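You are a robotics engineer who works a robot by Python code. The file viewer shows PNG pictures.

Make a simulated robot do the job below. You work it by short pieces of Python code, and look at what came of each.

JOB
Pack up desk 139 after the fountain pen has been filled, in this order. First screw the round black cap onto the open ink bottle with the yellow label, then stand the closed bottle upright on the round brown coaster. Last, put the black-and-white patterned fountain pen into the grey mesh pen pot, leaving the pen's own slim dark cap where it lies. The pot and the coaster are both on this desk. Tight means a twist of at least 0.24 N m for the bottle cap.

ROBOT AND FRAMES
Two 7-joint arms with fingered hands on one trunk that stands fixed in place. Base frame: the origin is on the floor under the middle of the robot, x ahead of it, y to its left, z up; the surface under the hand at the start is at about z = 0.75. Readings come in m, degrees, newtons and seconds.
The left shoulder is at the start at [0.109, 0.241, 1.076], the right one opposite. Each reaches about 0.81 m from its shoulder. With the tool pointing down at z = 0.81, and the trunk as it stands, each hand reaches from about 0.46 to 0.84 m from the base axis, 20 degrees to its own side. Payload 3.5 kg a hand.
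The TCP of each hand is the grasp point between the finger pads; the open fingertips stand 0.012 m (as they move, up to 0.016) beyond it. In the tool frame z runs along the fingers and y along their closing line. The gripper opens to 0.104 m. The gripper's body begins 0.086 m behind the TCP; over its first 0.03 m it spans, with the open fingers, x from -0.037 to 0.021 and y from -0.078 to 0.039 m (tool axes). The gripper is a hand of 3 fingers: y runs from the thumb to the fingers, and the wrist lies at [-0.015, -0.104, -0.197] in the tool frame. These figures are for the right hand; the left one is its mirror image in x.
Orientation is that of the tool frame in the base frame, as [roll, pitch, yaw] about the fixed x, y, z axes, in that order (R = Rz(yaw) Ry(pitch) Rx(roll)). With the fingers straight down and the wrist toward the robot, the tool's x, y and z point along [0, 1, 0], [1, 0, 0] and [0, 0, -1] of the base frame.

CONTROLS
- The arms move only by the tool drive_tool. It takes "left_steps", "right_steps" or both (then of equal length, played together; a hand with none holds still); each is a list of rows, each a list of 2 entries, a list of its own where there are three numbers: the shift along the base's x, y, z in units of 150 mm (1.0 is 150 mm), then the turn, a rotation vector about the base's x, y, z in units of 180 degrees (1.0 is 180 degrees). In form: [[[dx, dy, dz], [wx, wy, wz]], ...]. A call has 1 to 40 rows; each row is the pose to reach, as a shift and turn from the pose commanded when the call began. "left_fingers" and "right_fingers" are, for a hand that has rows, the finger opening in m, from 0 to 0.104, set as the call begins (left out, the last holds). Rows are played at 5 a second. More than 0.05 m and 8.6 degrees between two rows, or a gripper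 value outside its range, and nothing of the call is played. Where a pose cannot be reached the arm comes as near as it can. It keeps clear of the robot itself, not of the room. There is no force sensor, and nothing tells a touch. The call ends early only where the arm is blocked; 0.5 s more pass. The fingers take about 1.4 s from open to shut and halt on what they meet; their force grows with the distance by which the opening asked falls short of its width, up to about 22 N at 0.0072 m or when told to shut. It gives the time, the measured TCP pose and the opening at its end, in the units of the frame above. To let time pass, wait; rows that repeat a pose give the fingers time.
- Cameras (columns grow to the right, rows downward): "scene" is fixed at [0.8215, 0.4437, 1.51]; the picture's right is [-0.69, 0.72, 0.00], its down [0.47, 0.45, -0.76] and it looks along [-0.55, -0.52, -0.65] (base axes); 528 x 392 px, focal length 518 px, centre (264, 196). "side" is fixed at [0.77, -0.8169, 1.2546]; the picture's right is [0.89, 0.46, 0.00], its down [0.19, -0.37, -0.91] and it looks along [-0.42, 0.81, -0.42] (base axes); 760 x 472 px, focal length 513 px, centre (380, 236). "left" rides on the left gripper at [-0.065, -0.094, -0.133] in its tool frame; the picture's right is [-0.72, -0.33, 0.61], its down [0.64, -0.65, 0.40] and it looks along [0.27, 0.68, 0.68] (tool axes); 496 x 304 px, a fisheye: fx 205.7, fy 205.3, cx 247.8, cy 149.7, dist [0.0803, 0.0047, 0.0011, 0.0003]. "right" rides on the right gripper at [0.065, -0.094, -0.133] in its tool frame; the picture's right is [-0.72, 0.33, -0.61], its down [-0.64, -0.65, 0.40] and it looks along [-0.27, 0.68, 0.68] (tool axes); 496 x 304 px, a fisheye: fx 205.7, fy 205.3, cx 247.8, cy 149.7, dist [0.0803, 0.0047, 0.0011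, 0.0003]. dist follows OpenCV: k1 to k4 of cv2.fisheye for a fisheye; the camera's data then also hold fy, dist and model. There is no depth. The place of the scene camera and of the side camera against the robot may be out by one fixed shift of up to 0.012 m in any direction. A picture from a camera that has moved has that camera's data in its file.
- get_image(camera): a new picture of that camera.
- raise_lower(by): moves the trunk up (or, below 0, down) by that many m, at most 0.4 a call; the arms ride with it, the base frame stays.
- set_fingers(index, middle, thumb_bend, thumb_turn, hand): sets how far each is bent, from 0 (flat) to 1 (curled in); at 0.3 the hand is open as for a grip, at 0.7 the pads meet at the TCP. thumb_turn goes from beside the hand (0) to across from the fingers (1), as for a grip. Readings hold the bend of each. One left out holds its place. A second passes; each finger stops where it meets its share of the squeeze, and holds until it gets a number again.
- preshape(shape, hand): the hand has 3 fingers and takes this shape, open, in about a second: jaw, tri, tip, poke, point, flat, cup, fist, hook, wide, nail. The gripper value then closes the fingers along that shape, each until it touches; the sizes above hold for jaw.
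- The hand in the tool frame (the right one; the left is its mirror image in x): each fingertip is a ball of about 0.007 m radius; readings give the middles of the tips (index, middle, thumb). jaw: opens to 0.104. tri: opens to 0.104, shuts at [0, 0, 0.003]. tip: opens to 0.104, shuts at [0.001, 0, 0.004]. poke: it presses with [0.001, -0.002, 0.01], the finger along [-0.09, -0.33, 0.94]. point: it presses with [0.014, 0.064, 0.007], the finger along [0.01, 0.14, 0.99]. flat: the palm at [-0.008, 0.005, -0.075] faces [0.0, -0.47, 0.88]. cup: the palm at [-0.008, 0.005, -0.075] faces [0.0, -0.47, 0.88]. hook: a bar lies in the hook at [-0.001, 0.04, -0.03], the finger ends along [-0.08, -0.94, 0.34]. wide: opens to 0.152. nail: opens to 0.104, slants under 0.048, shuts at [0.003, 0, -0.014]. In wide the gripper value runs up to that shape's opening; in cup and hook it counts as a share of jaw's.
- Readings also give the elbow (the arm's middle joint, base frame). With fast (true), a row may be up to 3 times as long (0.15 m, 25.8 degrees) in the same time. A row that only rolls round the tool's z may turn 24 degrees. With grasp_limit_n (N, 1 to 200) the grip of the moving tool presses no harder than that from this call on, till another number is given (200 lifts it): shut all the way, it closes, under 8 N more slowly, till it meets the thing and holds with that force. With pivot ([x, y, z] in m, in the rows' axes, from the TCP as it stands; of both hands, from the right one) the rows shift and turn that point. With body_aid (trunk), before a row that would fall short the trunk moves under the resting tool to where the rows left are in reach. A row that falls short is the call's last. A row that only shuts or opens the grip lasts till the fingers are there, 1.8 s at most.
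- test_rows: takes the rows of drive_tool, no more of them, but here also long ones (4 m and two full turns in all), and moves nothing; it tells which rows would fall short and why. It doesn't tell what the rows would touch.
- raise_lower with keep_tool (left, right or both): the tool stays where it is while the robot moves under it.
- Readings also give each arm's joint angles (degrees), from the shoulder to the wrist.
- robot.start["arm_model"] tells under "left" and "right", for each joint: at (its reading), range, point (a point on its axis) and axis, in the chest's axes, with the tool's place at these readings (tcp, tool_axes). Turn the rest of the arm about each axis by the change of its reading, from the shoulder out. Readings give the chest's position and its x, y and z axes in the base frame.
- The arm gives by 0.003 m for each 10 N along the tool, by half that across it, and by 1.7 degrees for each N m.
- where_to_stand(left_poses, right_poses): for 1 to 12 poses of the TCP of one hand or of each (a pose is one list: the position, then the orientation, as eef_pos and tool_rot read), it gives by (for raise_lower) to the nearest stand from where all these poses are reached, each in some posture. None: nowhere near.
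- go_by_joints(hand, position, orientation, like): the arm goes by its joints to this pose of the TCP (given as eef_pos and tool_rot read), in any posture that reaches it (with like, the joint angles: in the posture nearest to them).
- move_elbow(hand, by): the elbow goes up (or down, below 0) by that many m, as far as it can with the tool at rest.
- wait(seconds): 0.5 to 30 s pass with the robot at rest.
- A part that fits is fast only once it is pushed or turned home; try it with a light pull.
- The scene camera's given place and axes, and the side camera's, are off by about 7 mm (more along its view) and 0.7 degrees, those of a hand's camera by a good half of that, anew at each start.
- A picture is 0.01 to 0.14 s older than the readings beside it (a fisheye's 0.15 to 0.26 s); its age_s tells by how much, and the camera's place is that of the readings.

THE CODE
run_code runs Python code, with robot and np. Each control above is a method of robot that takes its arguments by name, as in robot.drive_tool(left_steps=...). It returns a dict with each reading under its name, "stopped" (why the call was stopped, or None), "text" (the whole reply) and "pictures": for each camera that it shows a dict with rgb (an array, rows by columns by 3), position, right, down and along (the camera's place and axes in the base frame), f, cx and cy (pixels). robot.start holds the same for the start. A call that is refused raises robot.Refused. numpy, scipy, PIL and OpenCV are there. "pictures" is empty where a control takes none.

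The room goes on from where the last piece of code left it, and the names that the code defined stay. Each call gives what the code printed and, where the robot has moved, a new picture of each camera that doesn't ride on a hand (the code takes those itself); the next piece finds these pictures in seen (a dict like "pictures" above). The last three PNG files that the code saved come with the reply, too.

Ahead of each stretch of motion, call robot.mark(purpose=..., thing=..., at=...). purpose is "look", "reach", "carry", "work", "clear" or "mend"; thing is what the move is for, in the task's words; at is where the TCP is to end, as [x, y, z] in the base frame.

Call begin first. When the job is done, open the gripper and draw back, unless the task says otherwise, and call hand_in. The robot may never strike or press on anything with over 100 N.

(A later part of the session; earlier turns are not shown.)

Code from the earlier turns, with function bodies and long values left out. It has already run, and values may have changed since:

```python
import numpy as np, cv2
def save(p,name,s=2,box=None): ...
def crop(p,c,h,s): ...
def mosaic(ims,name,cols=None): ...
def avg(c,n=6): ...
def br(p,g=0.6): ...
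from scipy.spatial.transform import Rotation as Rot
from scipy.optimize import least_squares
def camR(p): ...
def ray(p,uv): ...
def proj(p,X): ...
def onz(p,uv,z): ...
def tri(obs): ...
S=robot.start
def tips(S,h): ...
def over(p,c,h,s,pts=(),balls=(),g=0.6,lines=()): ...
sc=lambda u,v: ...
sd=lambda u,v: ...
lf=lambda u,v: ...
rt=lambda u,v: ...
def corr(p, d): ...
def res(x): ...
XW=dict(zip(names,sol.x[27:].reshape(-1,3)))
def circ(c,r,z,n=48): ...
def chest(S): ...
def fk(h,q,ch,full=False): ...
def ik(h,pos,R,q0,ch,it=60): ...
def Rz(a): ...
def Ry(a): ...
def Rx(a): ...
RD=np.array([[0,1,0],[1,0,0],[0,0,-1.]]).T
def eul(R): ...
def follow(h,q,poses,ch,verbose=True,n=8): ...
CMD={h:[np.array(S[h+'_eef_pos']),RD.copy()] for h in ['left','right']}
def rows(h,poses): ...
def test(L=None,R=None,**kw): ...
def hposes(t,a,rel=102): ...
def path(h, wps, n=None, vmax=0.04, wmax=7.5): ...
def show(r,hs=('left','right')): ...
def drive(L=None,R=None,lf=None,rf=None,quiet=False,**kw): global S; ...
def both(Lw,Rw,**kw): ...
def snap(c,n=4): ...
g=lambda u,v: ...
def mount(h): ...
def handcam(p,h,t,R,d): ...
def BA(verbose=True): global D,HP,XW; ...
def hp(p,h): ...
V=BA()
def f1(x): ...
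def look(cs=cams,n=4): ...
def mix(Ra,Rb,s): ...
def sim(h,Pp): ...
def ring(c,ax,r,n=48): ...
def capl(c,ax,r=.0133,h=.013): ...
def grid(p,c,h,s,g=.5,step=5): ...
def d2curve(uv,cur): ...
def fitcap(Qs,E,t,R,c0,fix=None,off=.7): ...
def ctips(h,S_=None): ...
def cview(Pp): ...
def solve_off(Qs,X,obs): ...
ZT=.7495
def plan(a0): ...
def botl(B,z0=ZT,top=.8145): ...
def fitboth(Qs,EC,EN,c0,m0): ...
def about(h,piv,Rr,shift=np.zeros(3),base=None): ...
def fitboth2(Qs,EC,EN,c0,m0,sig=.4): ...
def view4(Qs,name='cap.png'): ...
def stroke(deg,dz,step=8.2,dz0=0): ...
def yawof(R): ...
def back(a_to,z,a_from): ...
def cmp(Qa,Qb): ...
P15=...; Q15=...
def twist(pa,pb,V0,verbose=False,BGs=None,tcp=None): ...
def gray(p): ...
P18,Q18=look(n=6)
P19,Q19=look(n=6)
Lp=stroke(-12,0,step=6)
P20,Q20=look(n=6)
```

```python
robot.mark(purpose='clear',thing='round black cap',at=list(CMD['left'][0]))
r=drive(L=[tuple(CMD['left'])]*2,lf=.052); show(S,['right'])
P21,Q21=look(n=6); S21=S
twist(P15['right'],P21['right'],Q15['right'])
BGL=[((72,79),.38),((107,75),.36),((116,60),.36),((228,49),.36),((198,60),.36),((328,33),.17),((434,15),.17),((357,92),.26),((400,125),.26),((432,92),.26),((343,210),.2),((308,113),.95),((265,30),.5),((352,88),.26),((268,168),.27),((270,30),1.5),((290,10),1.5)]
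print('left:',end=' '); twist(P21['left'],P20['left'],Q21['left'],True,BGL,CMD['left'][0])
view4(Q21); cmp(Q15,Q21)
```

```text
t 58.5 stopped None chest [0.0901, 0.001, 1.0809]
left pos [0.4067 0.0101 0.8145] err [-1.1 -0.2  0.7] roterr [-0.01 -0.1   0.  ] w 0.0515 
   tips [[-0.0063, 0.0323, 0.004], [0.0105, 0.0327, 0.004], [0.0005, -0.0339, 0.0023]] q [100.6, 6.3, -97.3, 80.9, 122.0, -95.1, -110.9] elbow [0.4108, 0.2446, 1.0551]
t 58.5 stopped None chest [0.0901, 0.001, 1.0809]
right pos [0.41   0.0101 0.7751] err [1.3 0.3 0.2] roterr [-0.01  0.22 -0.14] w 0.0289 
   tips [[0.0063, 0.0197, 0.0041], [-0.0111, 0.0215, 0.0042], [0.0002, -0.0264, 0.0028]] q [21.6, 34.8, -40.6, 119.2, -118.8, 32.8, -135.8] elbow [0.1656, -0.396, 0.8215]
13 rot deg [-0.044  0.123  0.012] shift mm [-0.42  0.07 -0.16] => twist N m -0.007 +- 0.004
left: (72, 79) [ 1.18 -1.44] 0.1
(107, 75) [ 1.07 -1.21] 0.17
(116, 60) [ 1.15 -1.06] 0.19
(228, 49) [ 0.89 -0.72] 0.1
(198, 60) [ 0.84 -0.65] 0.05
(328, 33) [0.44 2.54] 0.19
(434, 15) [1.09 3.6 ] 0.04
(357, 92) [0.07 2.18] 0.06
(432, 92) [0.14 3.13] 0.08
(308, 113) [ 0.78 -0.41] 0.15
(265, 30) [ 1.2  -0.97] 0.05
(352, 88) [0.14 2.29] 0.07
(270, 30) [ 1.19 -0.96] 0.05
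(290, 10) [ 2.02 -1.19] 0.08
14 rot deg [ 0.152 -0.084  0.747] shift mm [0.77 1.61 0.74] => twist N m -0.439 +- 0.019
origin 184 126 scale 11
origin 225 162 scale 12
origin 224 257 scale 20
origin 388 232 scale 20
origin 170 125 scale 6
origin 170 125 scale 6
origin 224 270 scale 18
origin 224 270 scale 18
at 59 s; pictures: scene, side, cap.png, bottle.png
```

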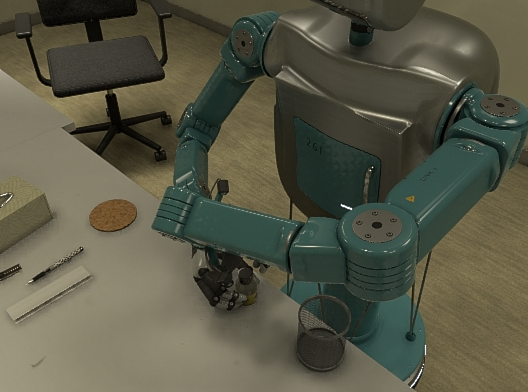

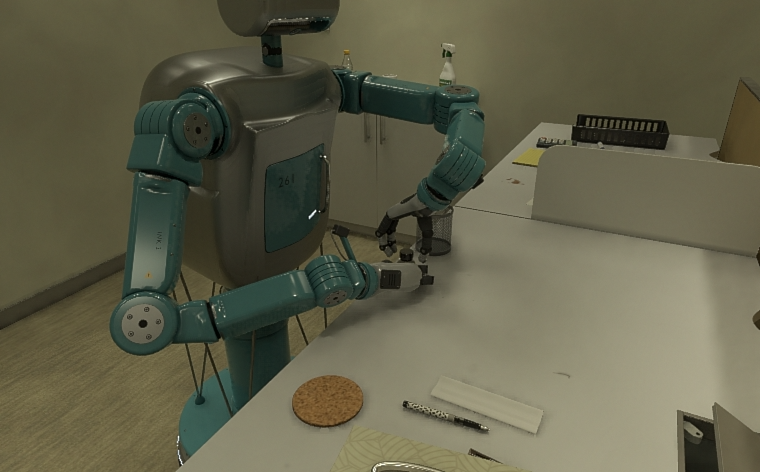

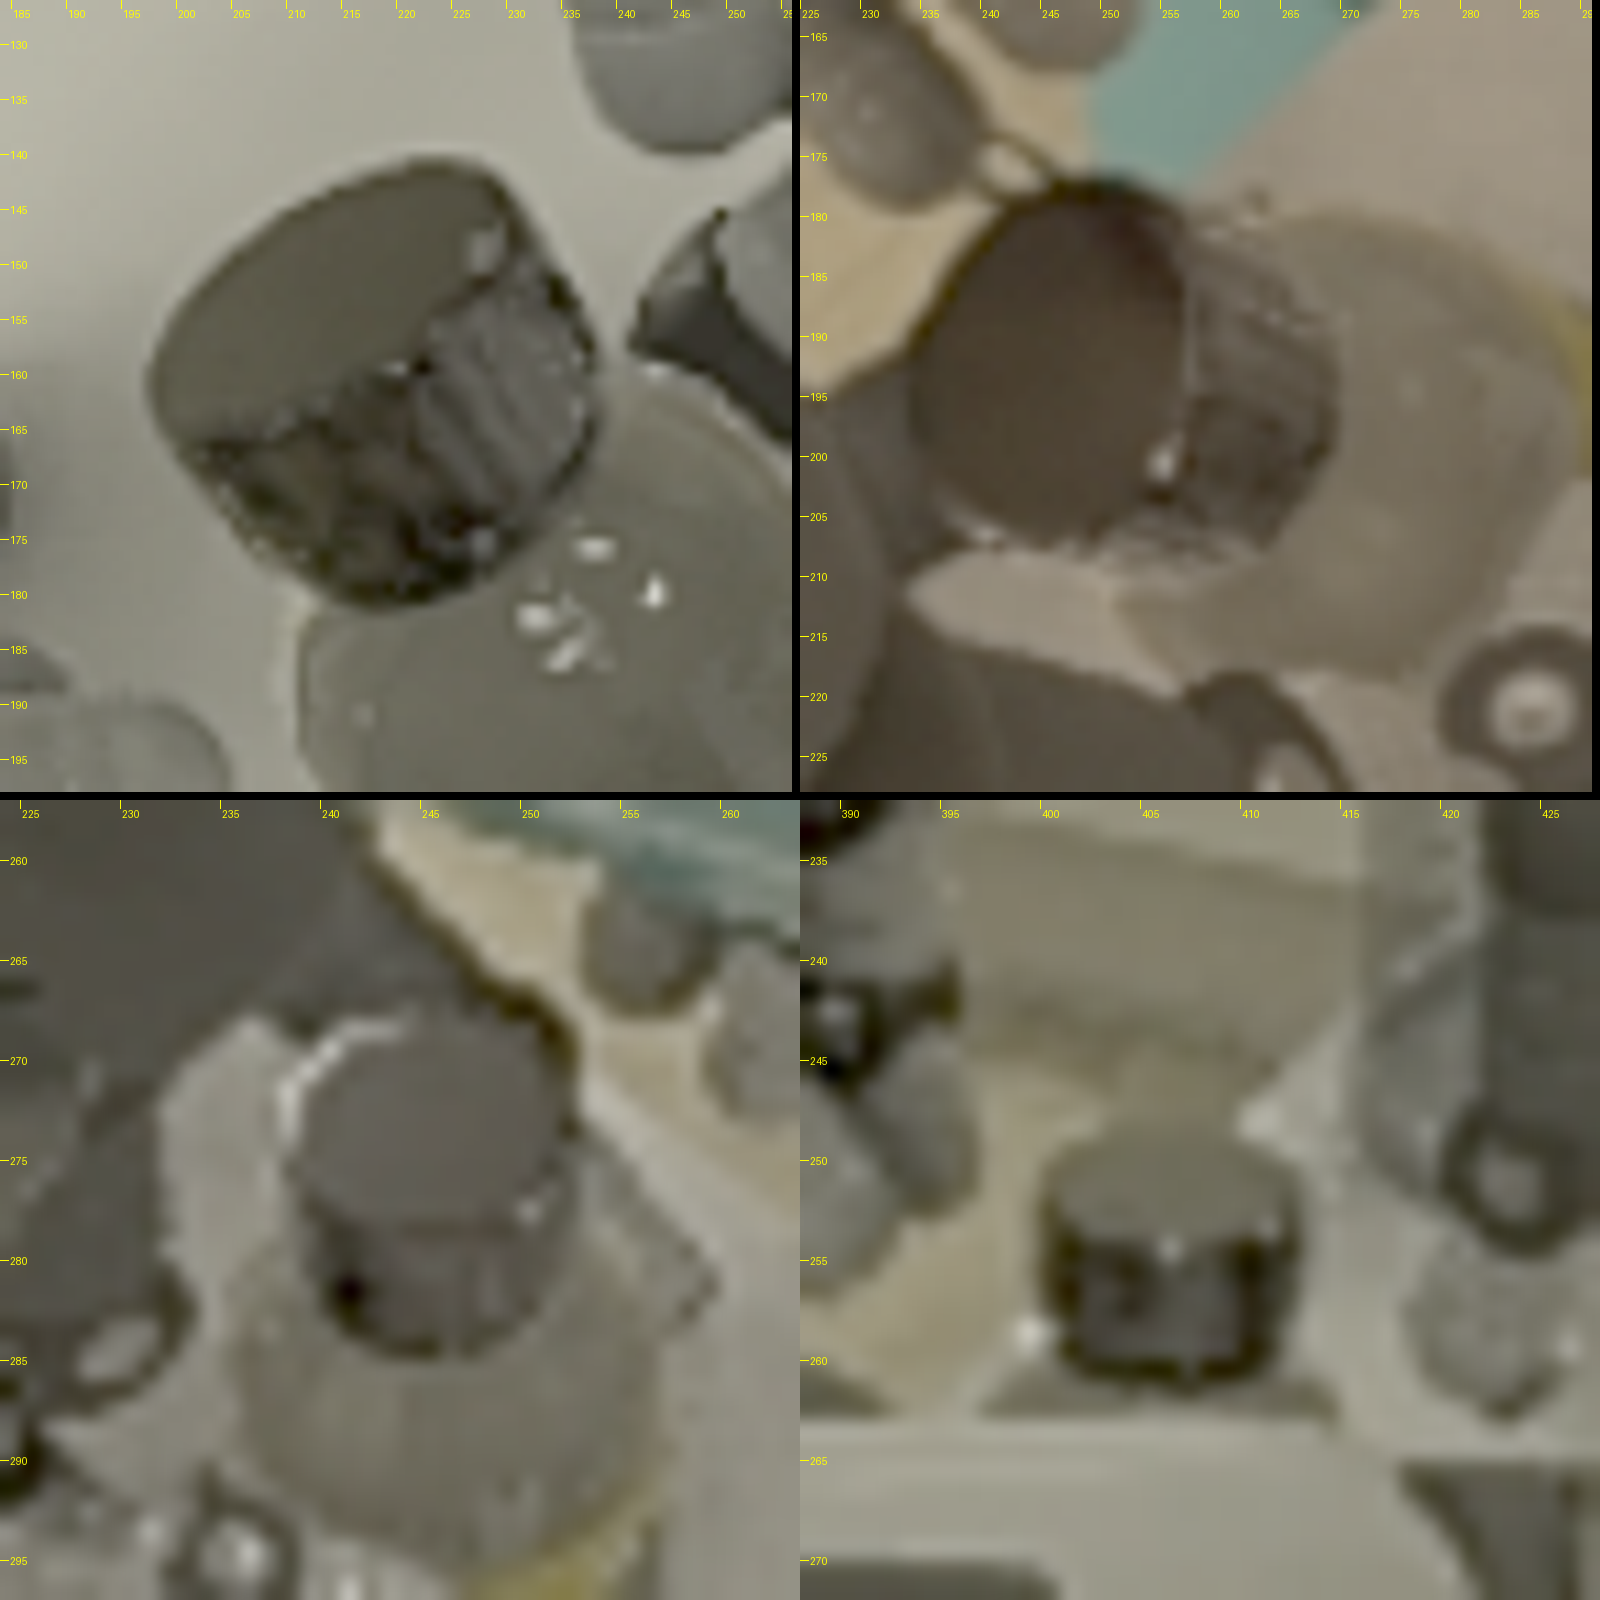

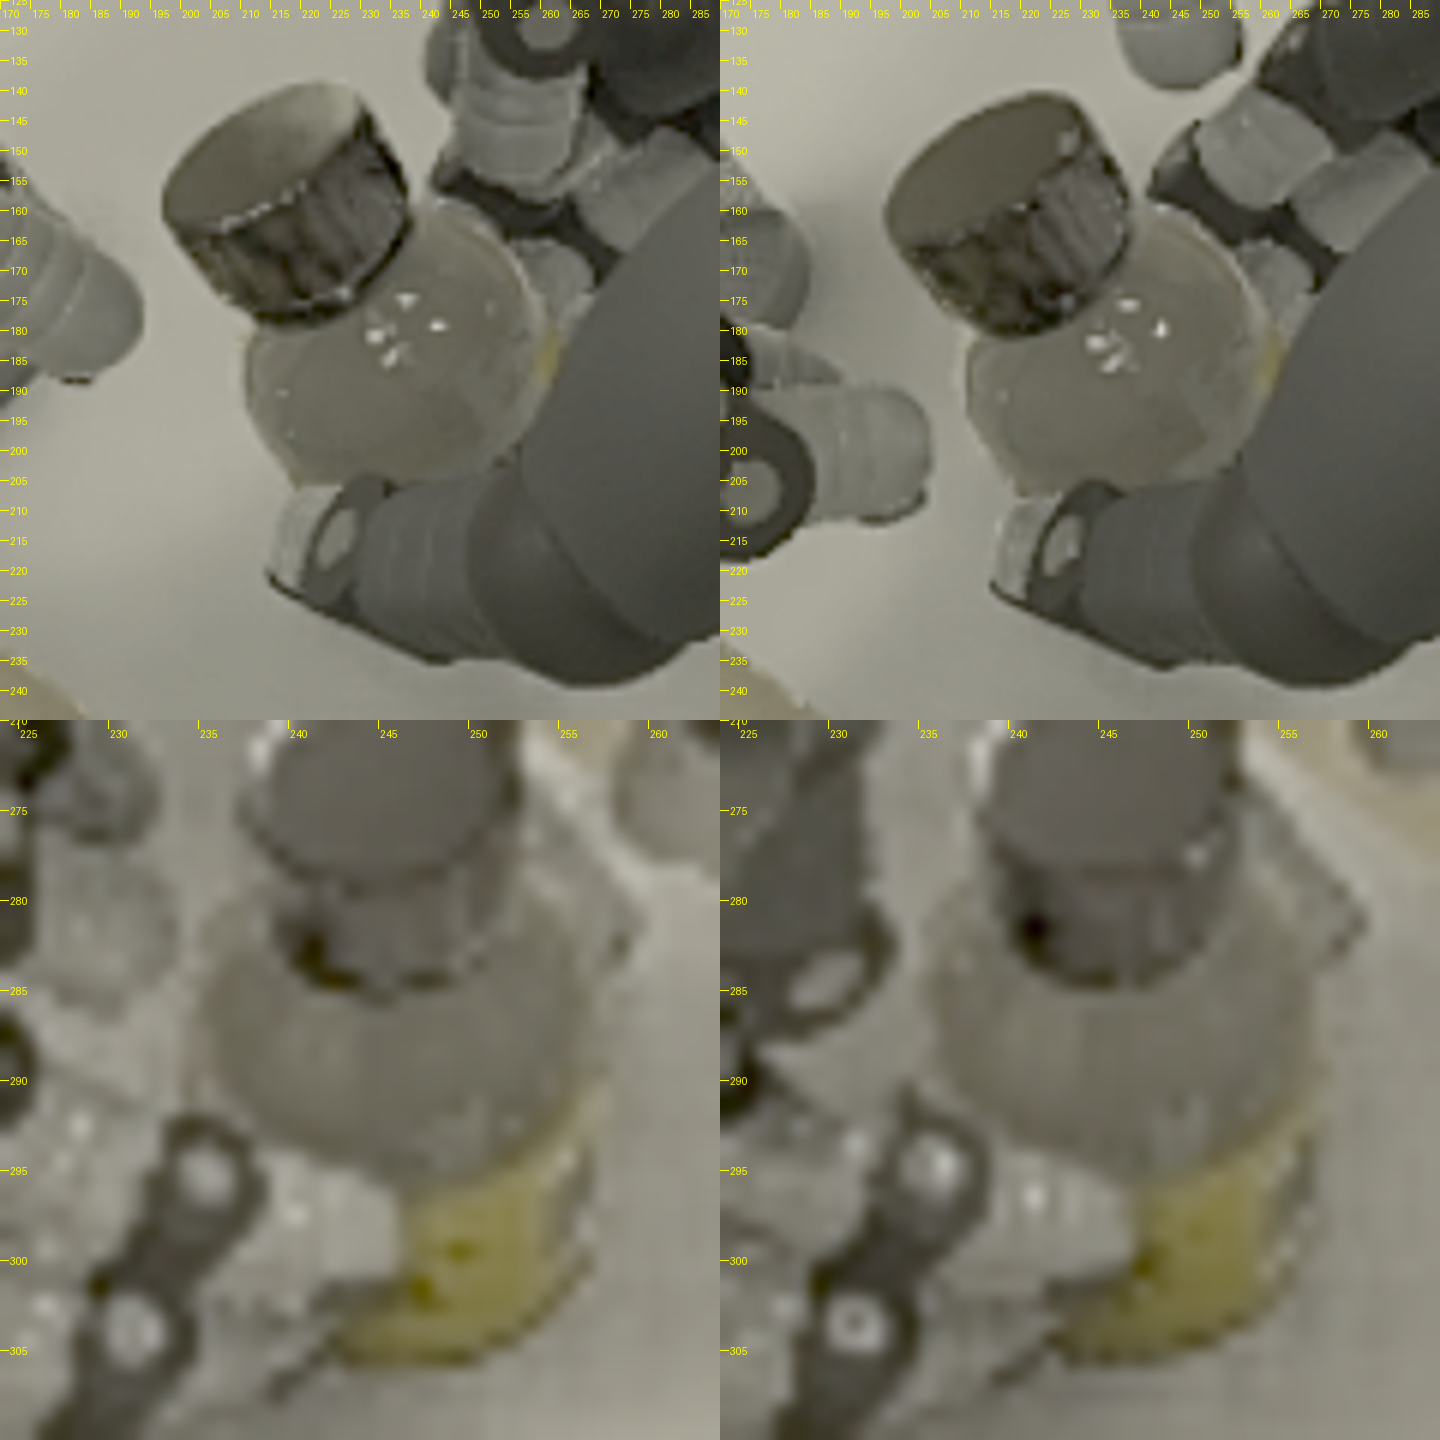

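```python
Vs,Vd,Vr=V[0,'scene'],V[0,'side'],V[0,'right']
print('box bottom corner',onz(Vs,(157/3,653/3),.75),onz(Vs,(0,758/3),.75))
print('box top corner',tri([(Vs,(134/3,580/3)),(Vd,(779/2.2,935/2.2))]))
print('box top corner 2',onz(Vs,(48/3,528/3),.81), onz(Vr,(722/3,797/3),.75),onz(Vr,(654/3,575/3),.75))
K=XW['coaster']
mosaic([over(V[0,k],proj(V[0,k],K)[0],h_,s_,lines=[circ(K,.0475,.7497),circ(K,.0475,.7537)]) for k,h_,s_ in [('scene',30,12),('side',40,9),('right',30,12)]],'cap.png',2)
pB,RB1=CMD['right']; botT=RB1.T@(np.array([.4065,.0088,ZT])-pB); print('bottle base in tool',botT)
RC=Rz(-50)@RB1
setC=np.array([K[0],K[1],.7537])-RC@botT; print(setC)
Rw=[(pB+[0,0,.0004],RB1,2),(pB+[.003,-.012,.03],RB1,1.5),((.44,-.19,.825),Rz(-25)@RB1),(setC+[0,0,.02],RC)]
p0,R0=CMD['left']
Lw=[(p0+[0,0,.05],R0,1.5),((.45,.14,.95),Rz(-140)@RD),((.50,.36,1.0),Rz(-90)@RD)]
Lp,Rp=both(Lw,Rw); print(len(Lp)); t_=test(Lp,Rp)
with np.printoptions(precision=2,linewidth=200):
    print(sim('right',Rp)[::2]); print(sim('left',Lp)[::2])
```

```text
box bottom corner [ 0.5424 -0.4404  0.75  ] [ 0.6665 -0.4223  0.75  ]
box top corner (array([ 0.5416, -0.4361,  0.8213]), [array([ 0.2, -0.2]), array([0.4, 0.3])])
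box top corner 2 [ 0.5516 -0.5467  0.81  ] [ 0.5725 -0.5824  0.75  ] [ 0.7336 -0.41    0.75  ]
bottle base in tool [-0.0234 -0.0021  0.0098]
[ 0.4499 -0.3529  0.7791]
17
every row is in reach
left fingertips at the last pose, as now bent (base frame): [[0.494, 0.328, 0.995], [0.511, 0.328, 0.995], [0.5, 0.395, 0.996]]
right fingertips at the last pose, as now bent (base frame): [[0.47, -0.359, 0.802], [0.468, -0.366, 0.786], [0.43, -0.335, 0.797]]
[[  24.     37.    -44.    119.   -119.     29.   -133.      0.41    0.01    0.77    0.36   -0.2     0.84    0.17   -0.41    0.83    0.34   -0.11    0.89]
 [  28.     40.    -49.    119.   -121.     26.   -128.      0.41    0.01    0.78    0.36   -0.2     0.84    0.18   -0.42    0.84    0.34   -0.11    0.89]
 [  31.     44.    -49.    123.   -122.     27.   -122.      0.41    0.      0.8     0.36   -0.21    0.87    0.19   -0.43    0.86    0.34   -0.11    0.92]
 [  22.     48.    -39.    129.   -130.     27.   -114.      0.42   -0.04    0.81    0.34   -0.24    0.88    0.16   -0.45    0.87    0.34   -0.15    0.93]
 [   8.     58.    -24.    132.   -127.     21.   -112.      0.43   -0.11    0.82    0.32   -0.3     0.89    0.12   -0.49    0.9     0.33   -0.21    0.94]
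 [ -11.     65.     -6.    131.   -123.     11.   -111.      0.44   -0.19    0.82    0.31   -0.36    0.89    0.08   -0.51    0.95    0.33   -0.27    0.94]
 [ -28.     61.     12.    129.   -119.      9.   -114.      0.45   -0.25    0.82    0.28   -0.39    0.89    0.04   -0.51    0.95    0.32   -0.31    0.93]
 [ -36.     57.     21.    125.   -115.      6.   -117.      0.45   -0.32    0.81    0.27   -0.43    0.87    0.01   -0.5     0.95    0.32   -0.35    0.92]
 [ -37.     54.     23.    122.   -114.      5.   -119.      0.45   -0.35    0.8     0.26   -0.45    0.87   -0.01   -0.49    0.95    0.32   -0.38    0.91]]
[[ 100.      6.    -95.     81.    121.    -97.   -109.      0.41    0.01    0.83    0.51   -0.01    1.02    0.41    0.25    1.05    0.51    0.07    0.96]
 [ 104.      8.    -90.     83.    125.   -100.   -104.      0.41    0.01    0.87    0.51   -0.01    1.07    0.41    0.25    1.07    0.51    0.07    1.01]
 [ 105.     16.    -86.     88.    128.    -97.    -93.      0.42    0.04    0.91    0.52    0.05    1.1     0.41    0.3     1.08    0.5     0.12    1.04]
 [ 106.     28.    -82.     92.    129.    -96.    -85.      0.43    0.09    0.93    0.53    0.12    1.13    0.39    0.36    1.09    0.49    0.19    1.06]
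 [ 106.     38.    -79.     94.    129.    -96.    -78.      0.45    0.14    0.95    0.54    0.2     1.15    0.36    0.41    1.09    0.48    0.25    1.08]
 [ 107.     48.    -77.     94.    129.    -95.    -72.      0.46    0.19    0.97    0.54    0.27    1.17    0.33    0.45    1.09    0.47    0.31    1.1 ]
 [ 107.     57.    -74.     91.    128.    -96.    -68.      0.48    0.26    0.98    0.53    0.35    1.18    0.3     0.48    1.09    0.45    0.37    1.12]
 [ 108.     63.    -73.     85.    126.    -98.    -66.      0.49    0.32    1.      0.52    0.43    1.19    0.27    0.5     1.1     0.44    0.43    1.13]
 [ 109.     66.    -72.     81.    124.    -98.    -65.      0.5     0.36    1.      0.52    0.46    1.2     0.26    0.51    1.1     0.43    0.46    1.13]]
at 59 s; pictures: scene, side, cap.png
```

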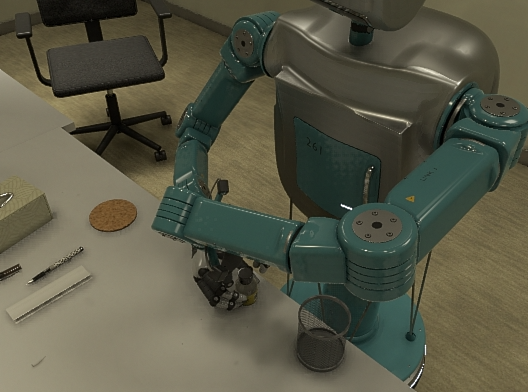

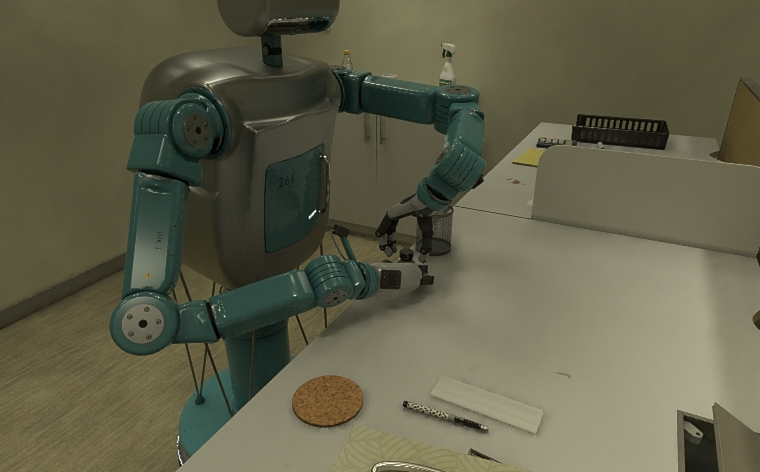

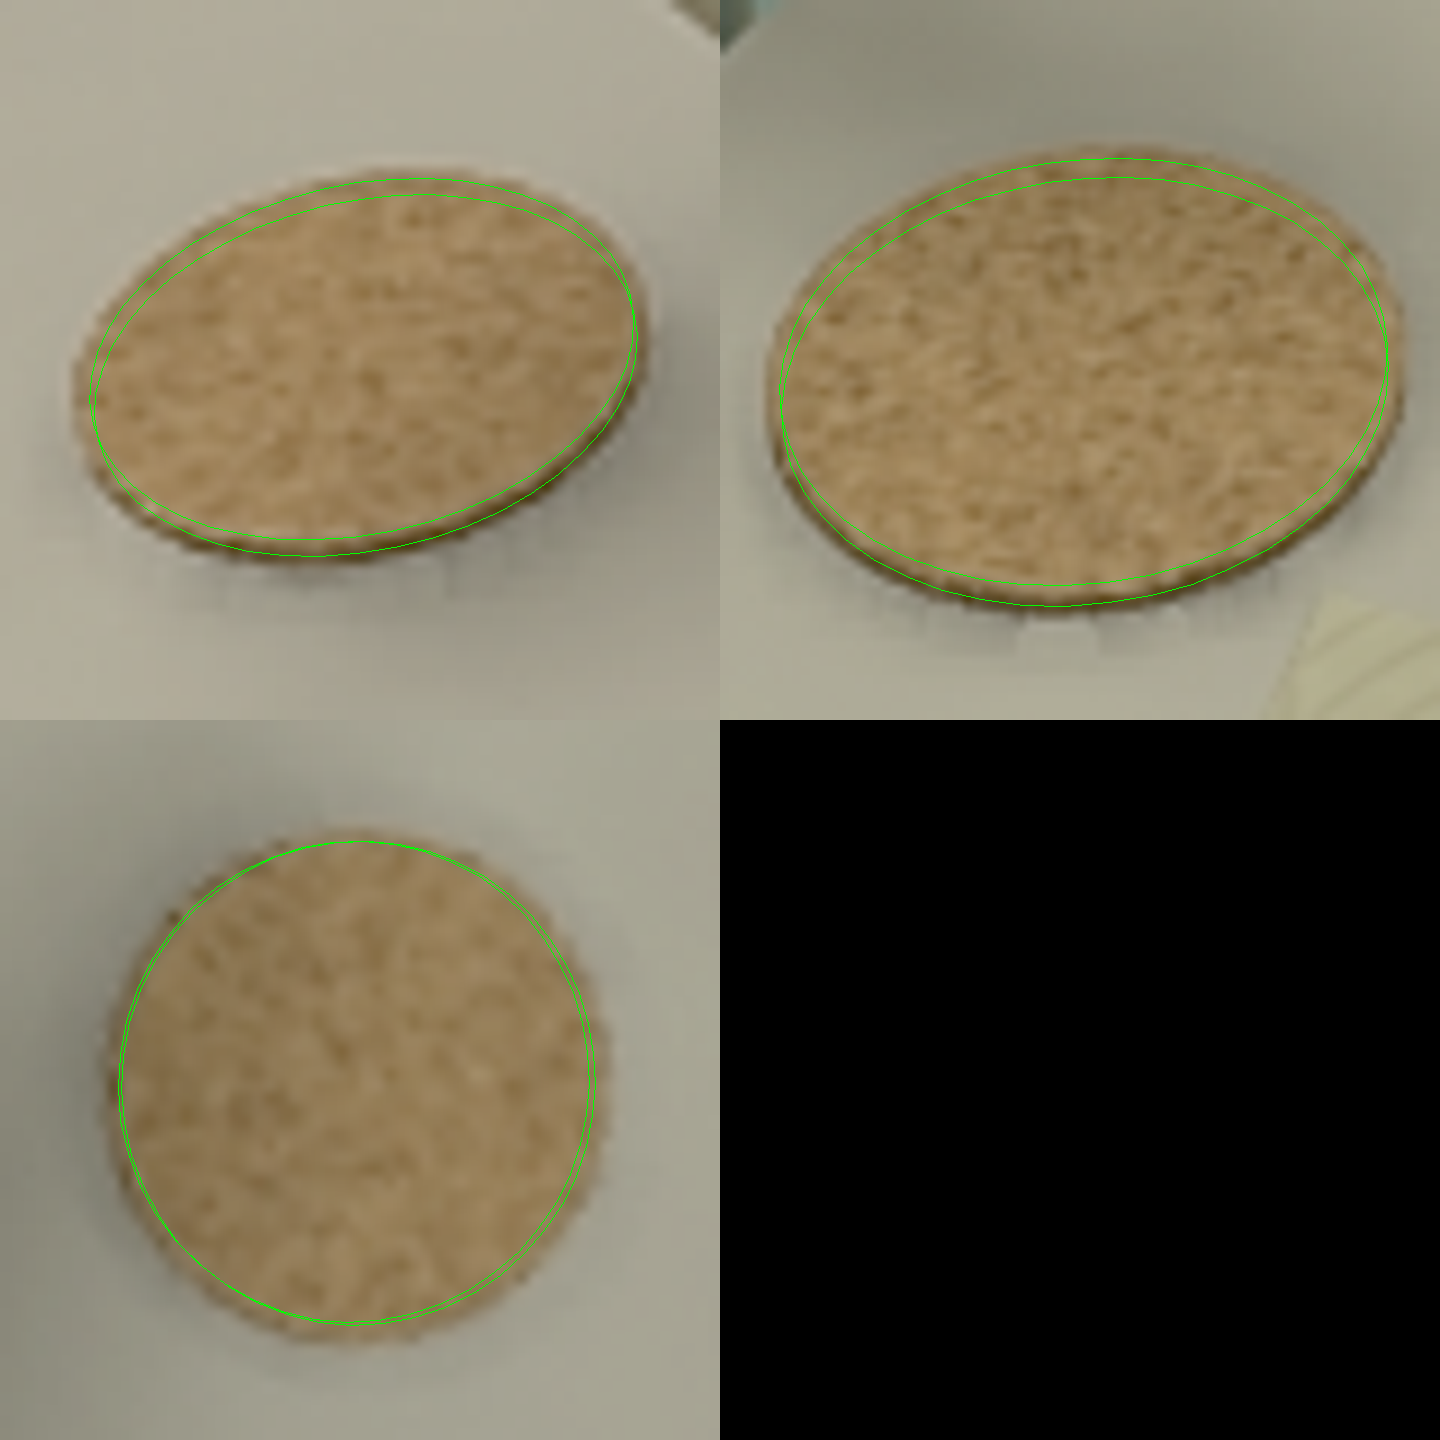

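```python
RC=Rz(-42)@RB1
setC=np.array([K[0],K[1],.7537])-RC@botT
Rw=[(pB+[0,0,.0004],RB1,2),(pB+[.003,-.012,.03],RB1,1.5),((.44,-.19,.82),Rz(-21)@RB1),(setC+[0,.02,.028],Rz(2)@RC),(setC+[0,0,.012],RC,1)]
Lp,Rp=both(Lw,Rw); t_=test(Lp,Rp)
if 'every row is in reach' in t_['text']:
    robot.mark(purpose='carry',thing='closed ink bottle',at=list(setC))
    r=drive(L=Lp+[Lp[-1]],R=Rp+[Rp[-1]])
    P22,Q22=look(n=4); S22=S
    bl=[l+[0,0,0] for l in botl(K,z0=.7537+.012,top=.8158+.016)]+[circ(K,.05,.7537)]
    mosaic([grid(Q21['right'],(230,185),60,6),grid(Q22['right'],(230,185),60,6),over(Q22['scene'],proj(Q22['scene'],[K[0],K[1],.79])[0],40,9,lines=bl),over(Q22['side'],proj(Q22['side'],[K[0],K[1],.79])[0],60,6,lines=bl)],'bottle.png',2)
    save(br(P22['right']),'right.png',3)
```

```text
every row is in reach
left fingertips at the last pose, as now bent (base frame): [[0.494, 0.328, 0.995], [0.511, 0.328, 0.995], [0.5, 0.395, 0.996]]
right fingertips at the last pose, as now bent (base frame): [[0.471, -0.356, 0.794], [0.47, -0.363, 0.778], [0.428, -0.337, 0.789]]
t 62.5 stopped None chest [0.0892, 0.0004, 1.082]
left pos [0.4975 0.3598 0.9999] err [-2.5 -0.2 -0.1] roterr [0.1 0.  0.2] w 0.0515 
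   tips [[-0.0063, 0.0323, 0.004], [0.0105, 0.0327, 0.004], [0.0005, -0.0339, 0.0023]] q [120.2, 66.5, -89.1, 80.8, 129.6, -94.2, -68.4] elbow [0.2476, 0.504, 1.1192]
right pos [ 0.4499 -0.3527  0.7893] err [-0.2 -0.1 -1.8] roterr [ 0.1  -0.12  0.12] w 0.0291 
   tips [[0.0059, 0.0209, 0.0038], [-0.0111, 0.0215, 0.0042], [0.002, -0.0255, 0.0039]] q [-15.6, 99.9, -30.4, 115.2, -92.4, -40.4, -117.4] elbow [0.1482, -0.5402, 1.0991]
origin 170 125 scale 6
origin 170 125 scale 6
at 62 s; pictures: scene, side, bottle.png, right.png
```

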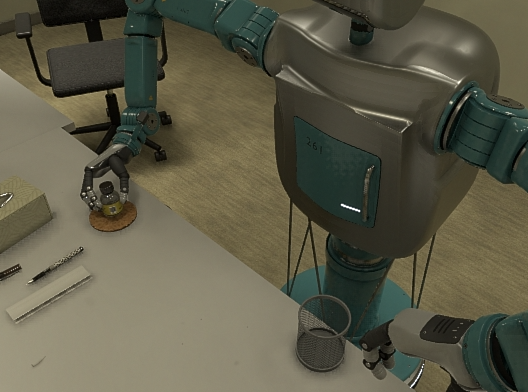

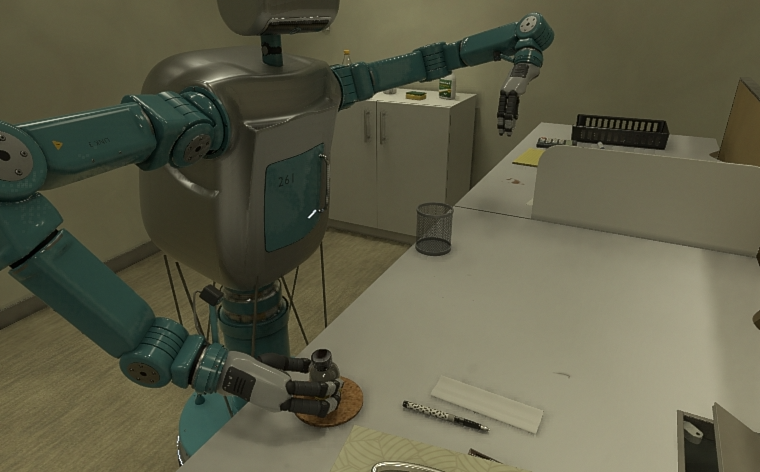

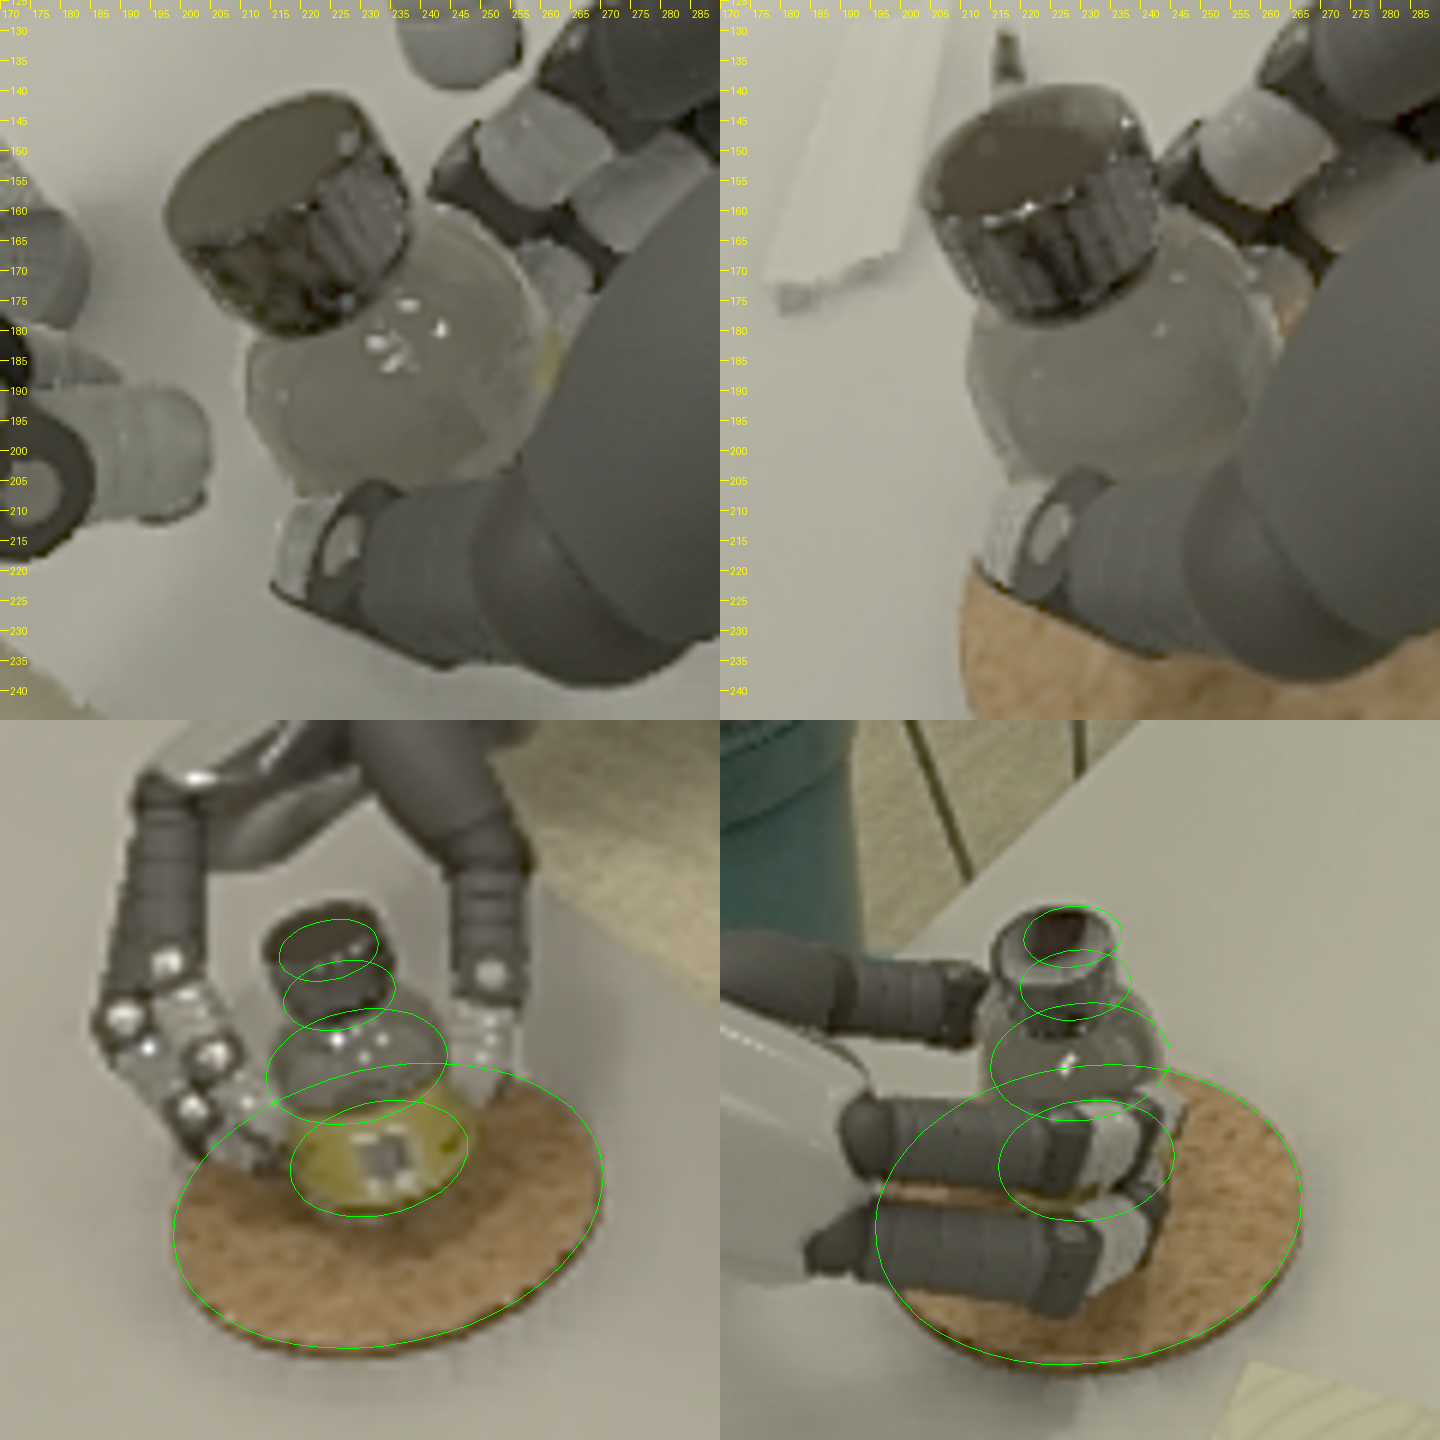

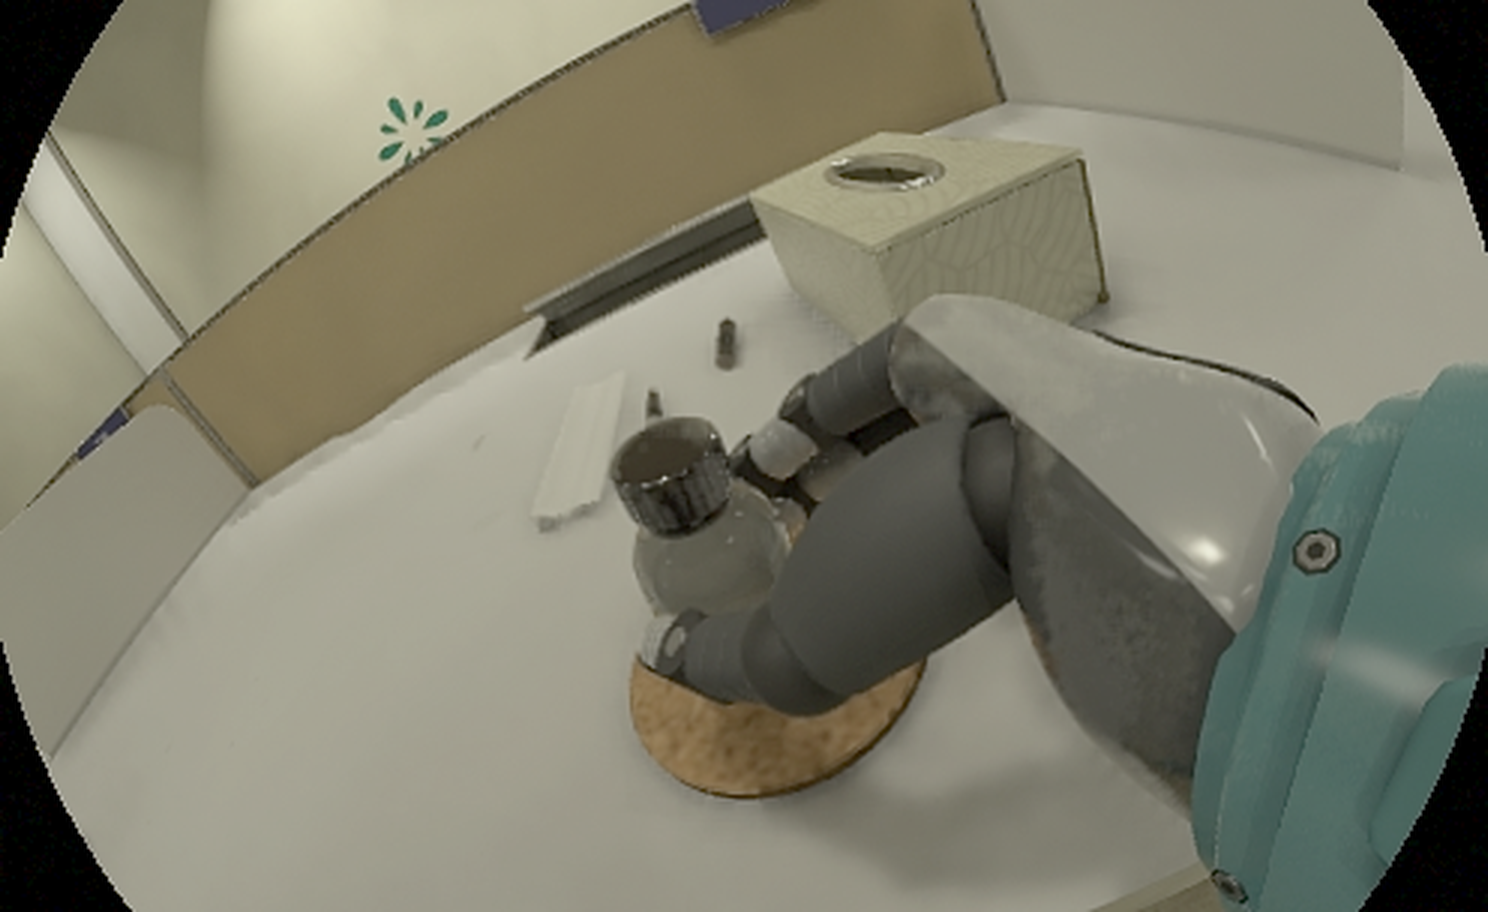

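```python
o_sc=proj(Q22['scene'],[K[0],K[1],.79])[0].astype(int)-40; o_sd=proj(Q22['side'],[K[0],K[1],.79])[0].astype(int)-60
a=lambda u,v:o_sc+np.array([u,v-720])/9; b=lambda u,v:o_sd+np.array([u-720,v-720])/6; c_=lambda u,v:np.array([170+(u-720)/6,125+v/6])
HB=.0675  # base to cap top
pts={'scene':[(HB,.0126,[a(262,950),a(280,918),a(320,902),a(360,901),a(382,918)]),(.002,.0205,[a(292,1165),a(320,1198),a(365,1208),a(420,1200),a(462,1172),a(478,1135)]),(.034,.0205,[a(267,1075)])],
'side':[(HB,.0126,[b(990,955),b(1005,922),b(1045,906),b(1085,908),b(1112,935)]),(.036,.0205,[b(977,1045),b(1160,1040)])],
'right':[(HB,.0126,[c_(921,195),c_(935,150),c_(985,108),c_(1040,87),c_(1085,84),c_(1122,103)]),(HB-.0134,.013,[c_(975,303),c_(1010,324),c_(1060,327),c_(1110,305),c_(1150,262),c_(1162,215)]),(.036,.0205,[c_(966,375),c_(975,425),c_(995,462),c_(1225,262),c_(1260,305)])]}
def f(x):
    ax=np.array([x[3],x[4],1]); ax/=np.linalg.norm(ax); r=[]
    for i,(k,L) in enumerate(pts.items()):
        o=x[5+2*i:7+2*i]; r+=list(o/1.)
        for h_,r_,U in L:
            cur=proj(Q22[k],ring(x[:3]+ax*h_,ax,r_,90))+o; r+=[d2curve(u,cur)/.5 for u in U]
    return np.array(r)
s=least_squares(f,np.r_[K[0],K[1],.766,0,0,np.zeros(6)],x_scale=np.r_[[.001]*3,.02,.02,np.ones(6)])
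bb=s.x[:3]; bax=np.array([s.x[3],s.x[4],1]); bax/=np.linalg.norm(bax)
print(bb,np.degrees(s.x[3:5]),s.x[5:],np.sqrt(np.mean(s.fun**2)),'closing axis',RC[:,1])
L=[ring(bb+bax*h_,bax,r_) for h_,r_ in [(.002,.0205),(.036,.0205),(HB-.0134,.013),(HB,.0126)]]
mosaic([over(Q22[k],proj(Q22[k],bb+bax*.035)[0],h_,s_,lines=L) for k,h_,s_ in [('right',50,6),('scene',25,12),('side',37,8)]],'bottle.png',3)
```

```text
[ 0.4442 -0.3493  0.7686] [-2.1585 -8.3019] [-0.9808  1.5261  2.524   1.3464 -0.4833 -0.2226] 1.4711925063455862 closing axis [ 0.8909 -0.4541 -0.0081]
at 62 s; pictures: bottle.png
```

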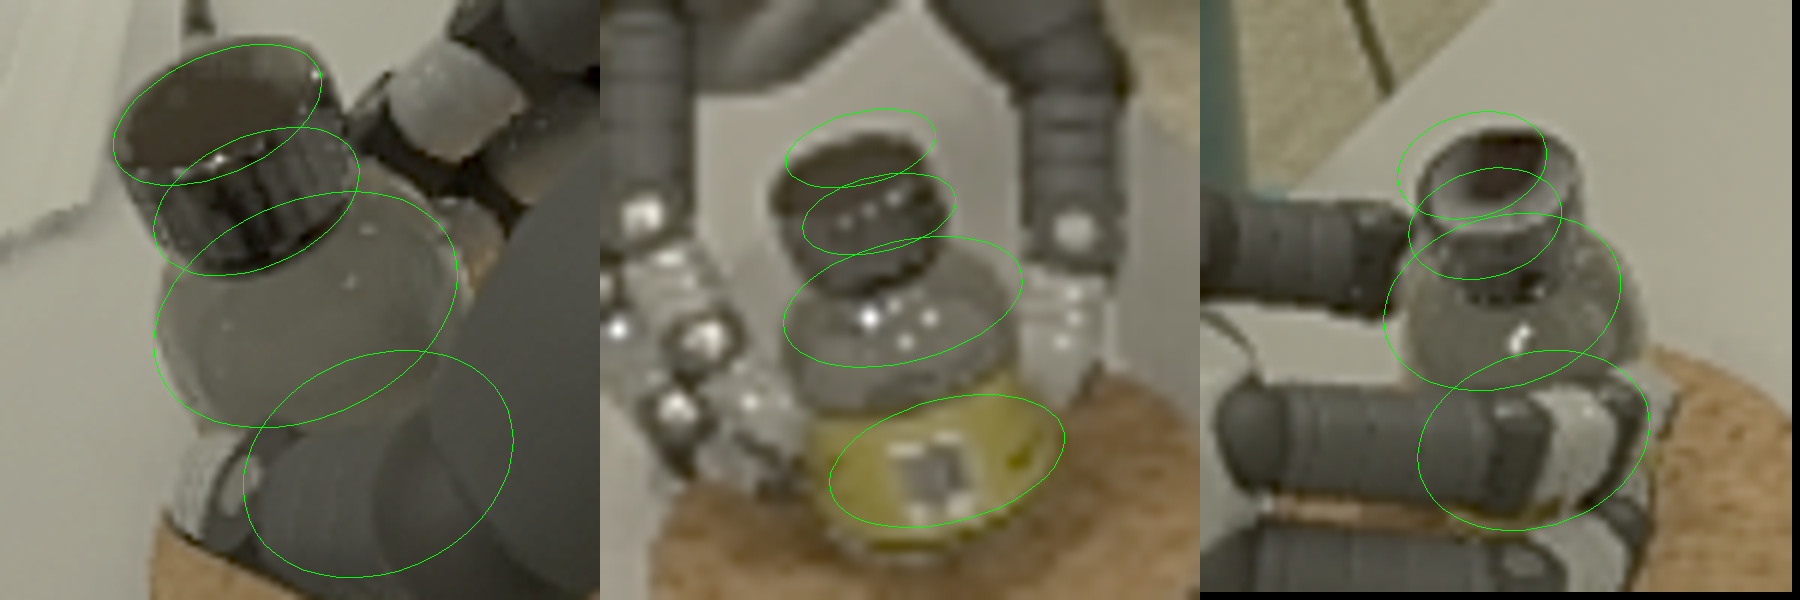

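```python
hz=RC[:,2]*[1,1,0]; hz/=np.linalg.norm(hz); axr=np.cross([0,0,1],hz)
RC2=Rot.from_rotvec(axr*np.radians(7)).as_matrix()@RC; print(RC2[:,2])
Rp=[(setC+[0,0,dz],mix(RC,RC2,s)) for dz,s in [(.0105,.35),(.007,.8),(.004,1),(.0015,1),(-.0005,1),(-.0005,1)]]
robot.mark(purpose='carry',thing='closed ink bottle',at=list(setC))
r=drive(R=Rp)
P23,Q23=look(n=4); S23=S
bl=botl(K,z0=.7537,top=.8158+.004)+[circ(K,.013,.7537+HB)]
mosaic([over(Q23[k],proj(Q23[k],[K[0],K[1],.785])[0],h_,s_,lines=bl) for k,h_,s_ in [('right',50,6),('scene',25,12),('side',37,8)]],'bottle.png',3)
```

```text
[ 0.3876  0.7672 -0.5111]
t 63.8 stopped None chest [0.0888, 0.0011, 1.0825]
right pos [ 0.4499 -0.3519  0.7803] err [-0.2  0.7  1.7] roterr [ 0.13 -0.5   0.15] w 0.0293 
   tips [[0.0059, 0.0209, 0.0038], [-0.011, 0.0228, 0.0045], [0.002, -0.0255, 0.0039]] q [-14.8, 101.7, -30.0, 117.6, -84.0, -35.7, -127.7] elbow [0.1556, -0.542, 1.108]
at 64 s; pictures: scene, side, bottle.png
```

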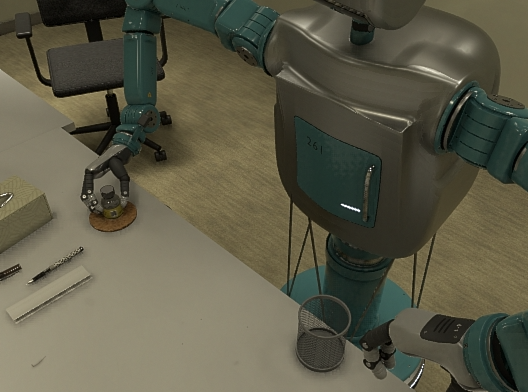

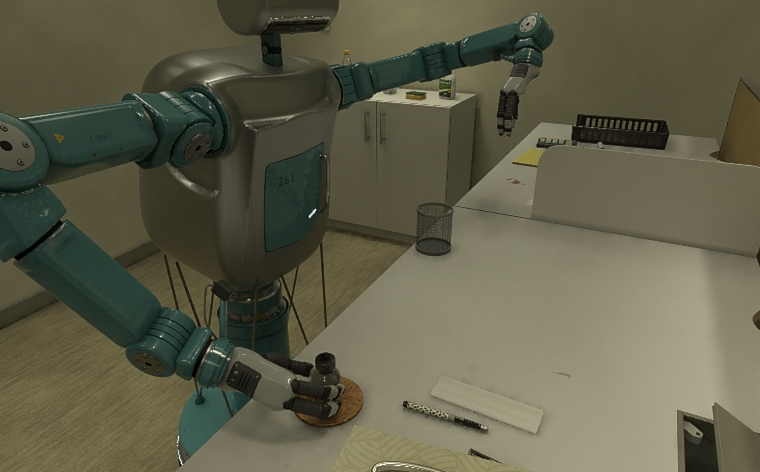

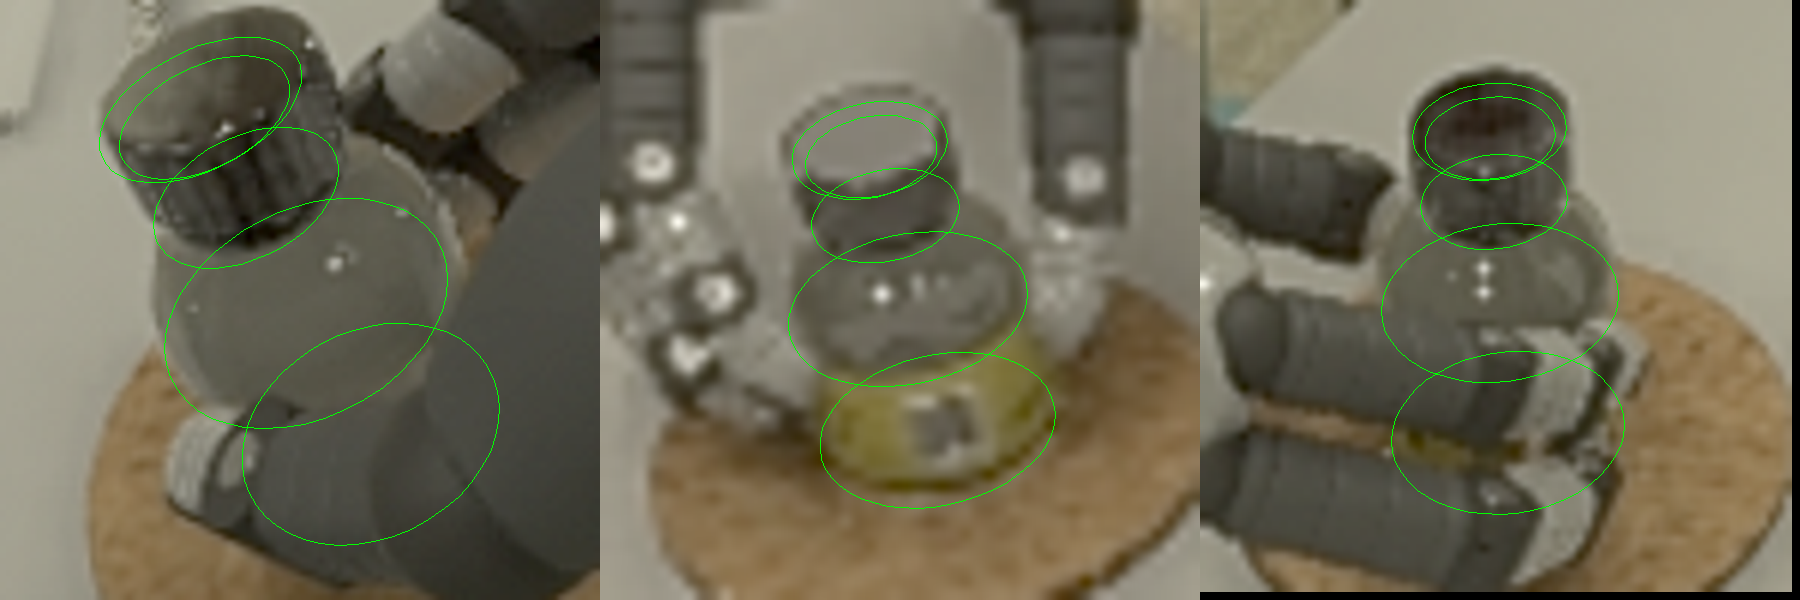

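```python
Rp=[(setC+[0,0,dz],RC2) for dz in (-.002,-.0035,-.0035)]
r=drive(R=Rp)
P24,Q24=look(n=4); S24=S
mosaic([over(Q24[k],proj(Q23[k],[K[0],K[1],.785])[0],h_,s_,lines=bl) for k,h_,s_ in [('right',50,6),('scene',25,12),('side',37,8)]],'bottle.png',3)
```

```text
t 64.5 stopped None chest [0.0886, 0.0013, 1.0826]
right pos [ 0.4516 -0.3523  0.7806] err [1.5 0.3 5. ] roterr [-0.06 -0.86  0.06] w 0.0295 
   tips [[0.0064, 0.0193, 0.0037], [-0.011, 0.0223, 0.004], [0.002, -0.0255, 0.0039]] q [-15.0, 101.2, -29.7, 117.4, -84.2, -35.6, -128.0] elbow [0.154, -0.5362, 1.103]
at 65 s; pictures: scene, side, bottle.png
```

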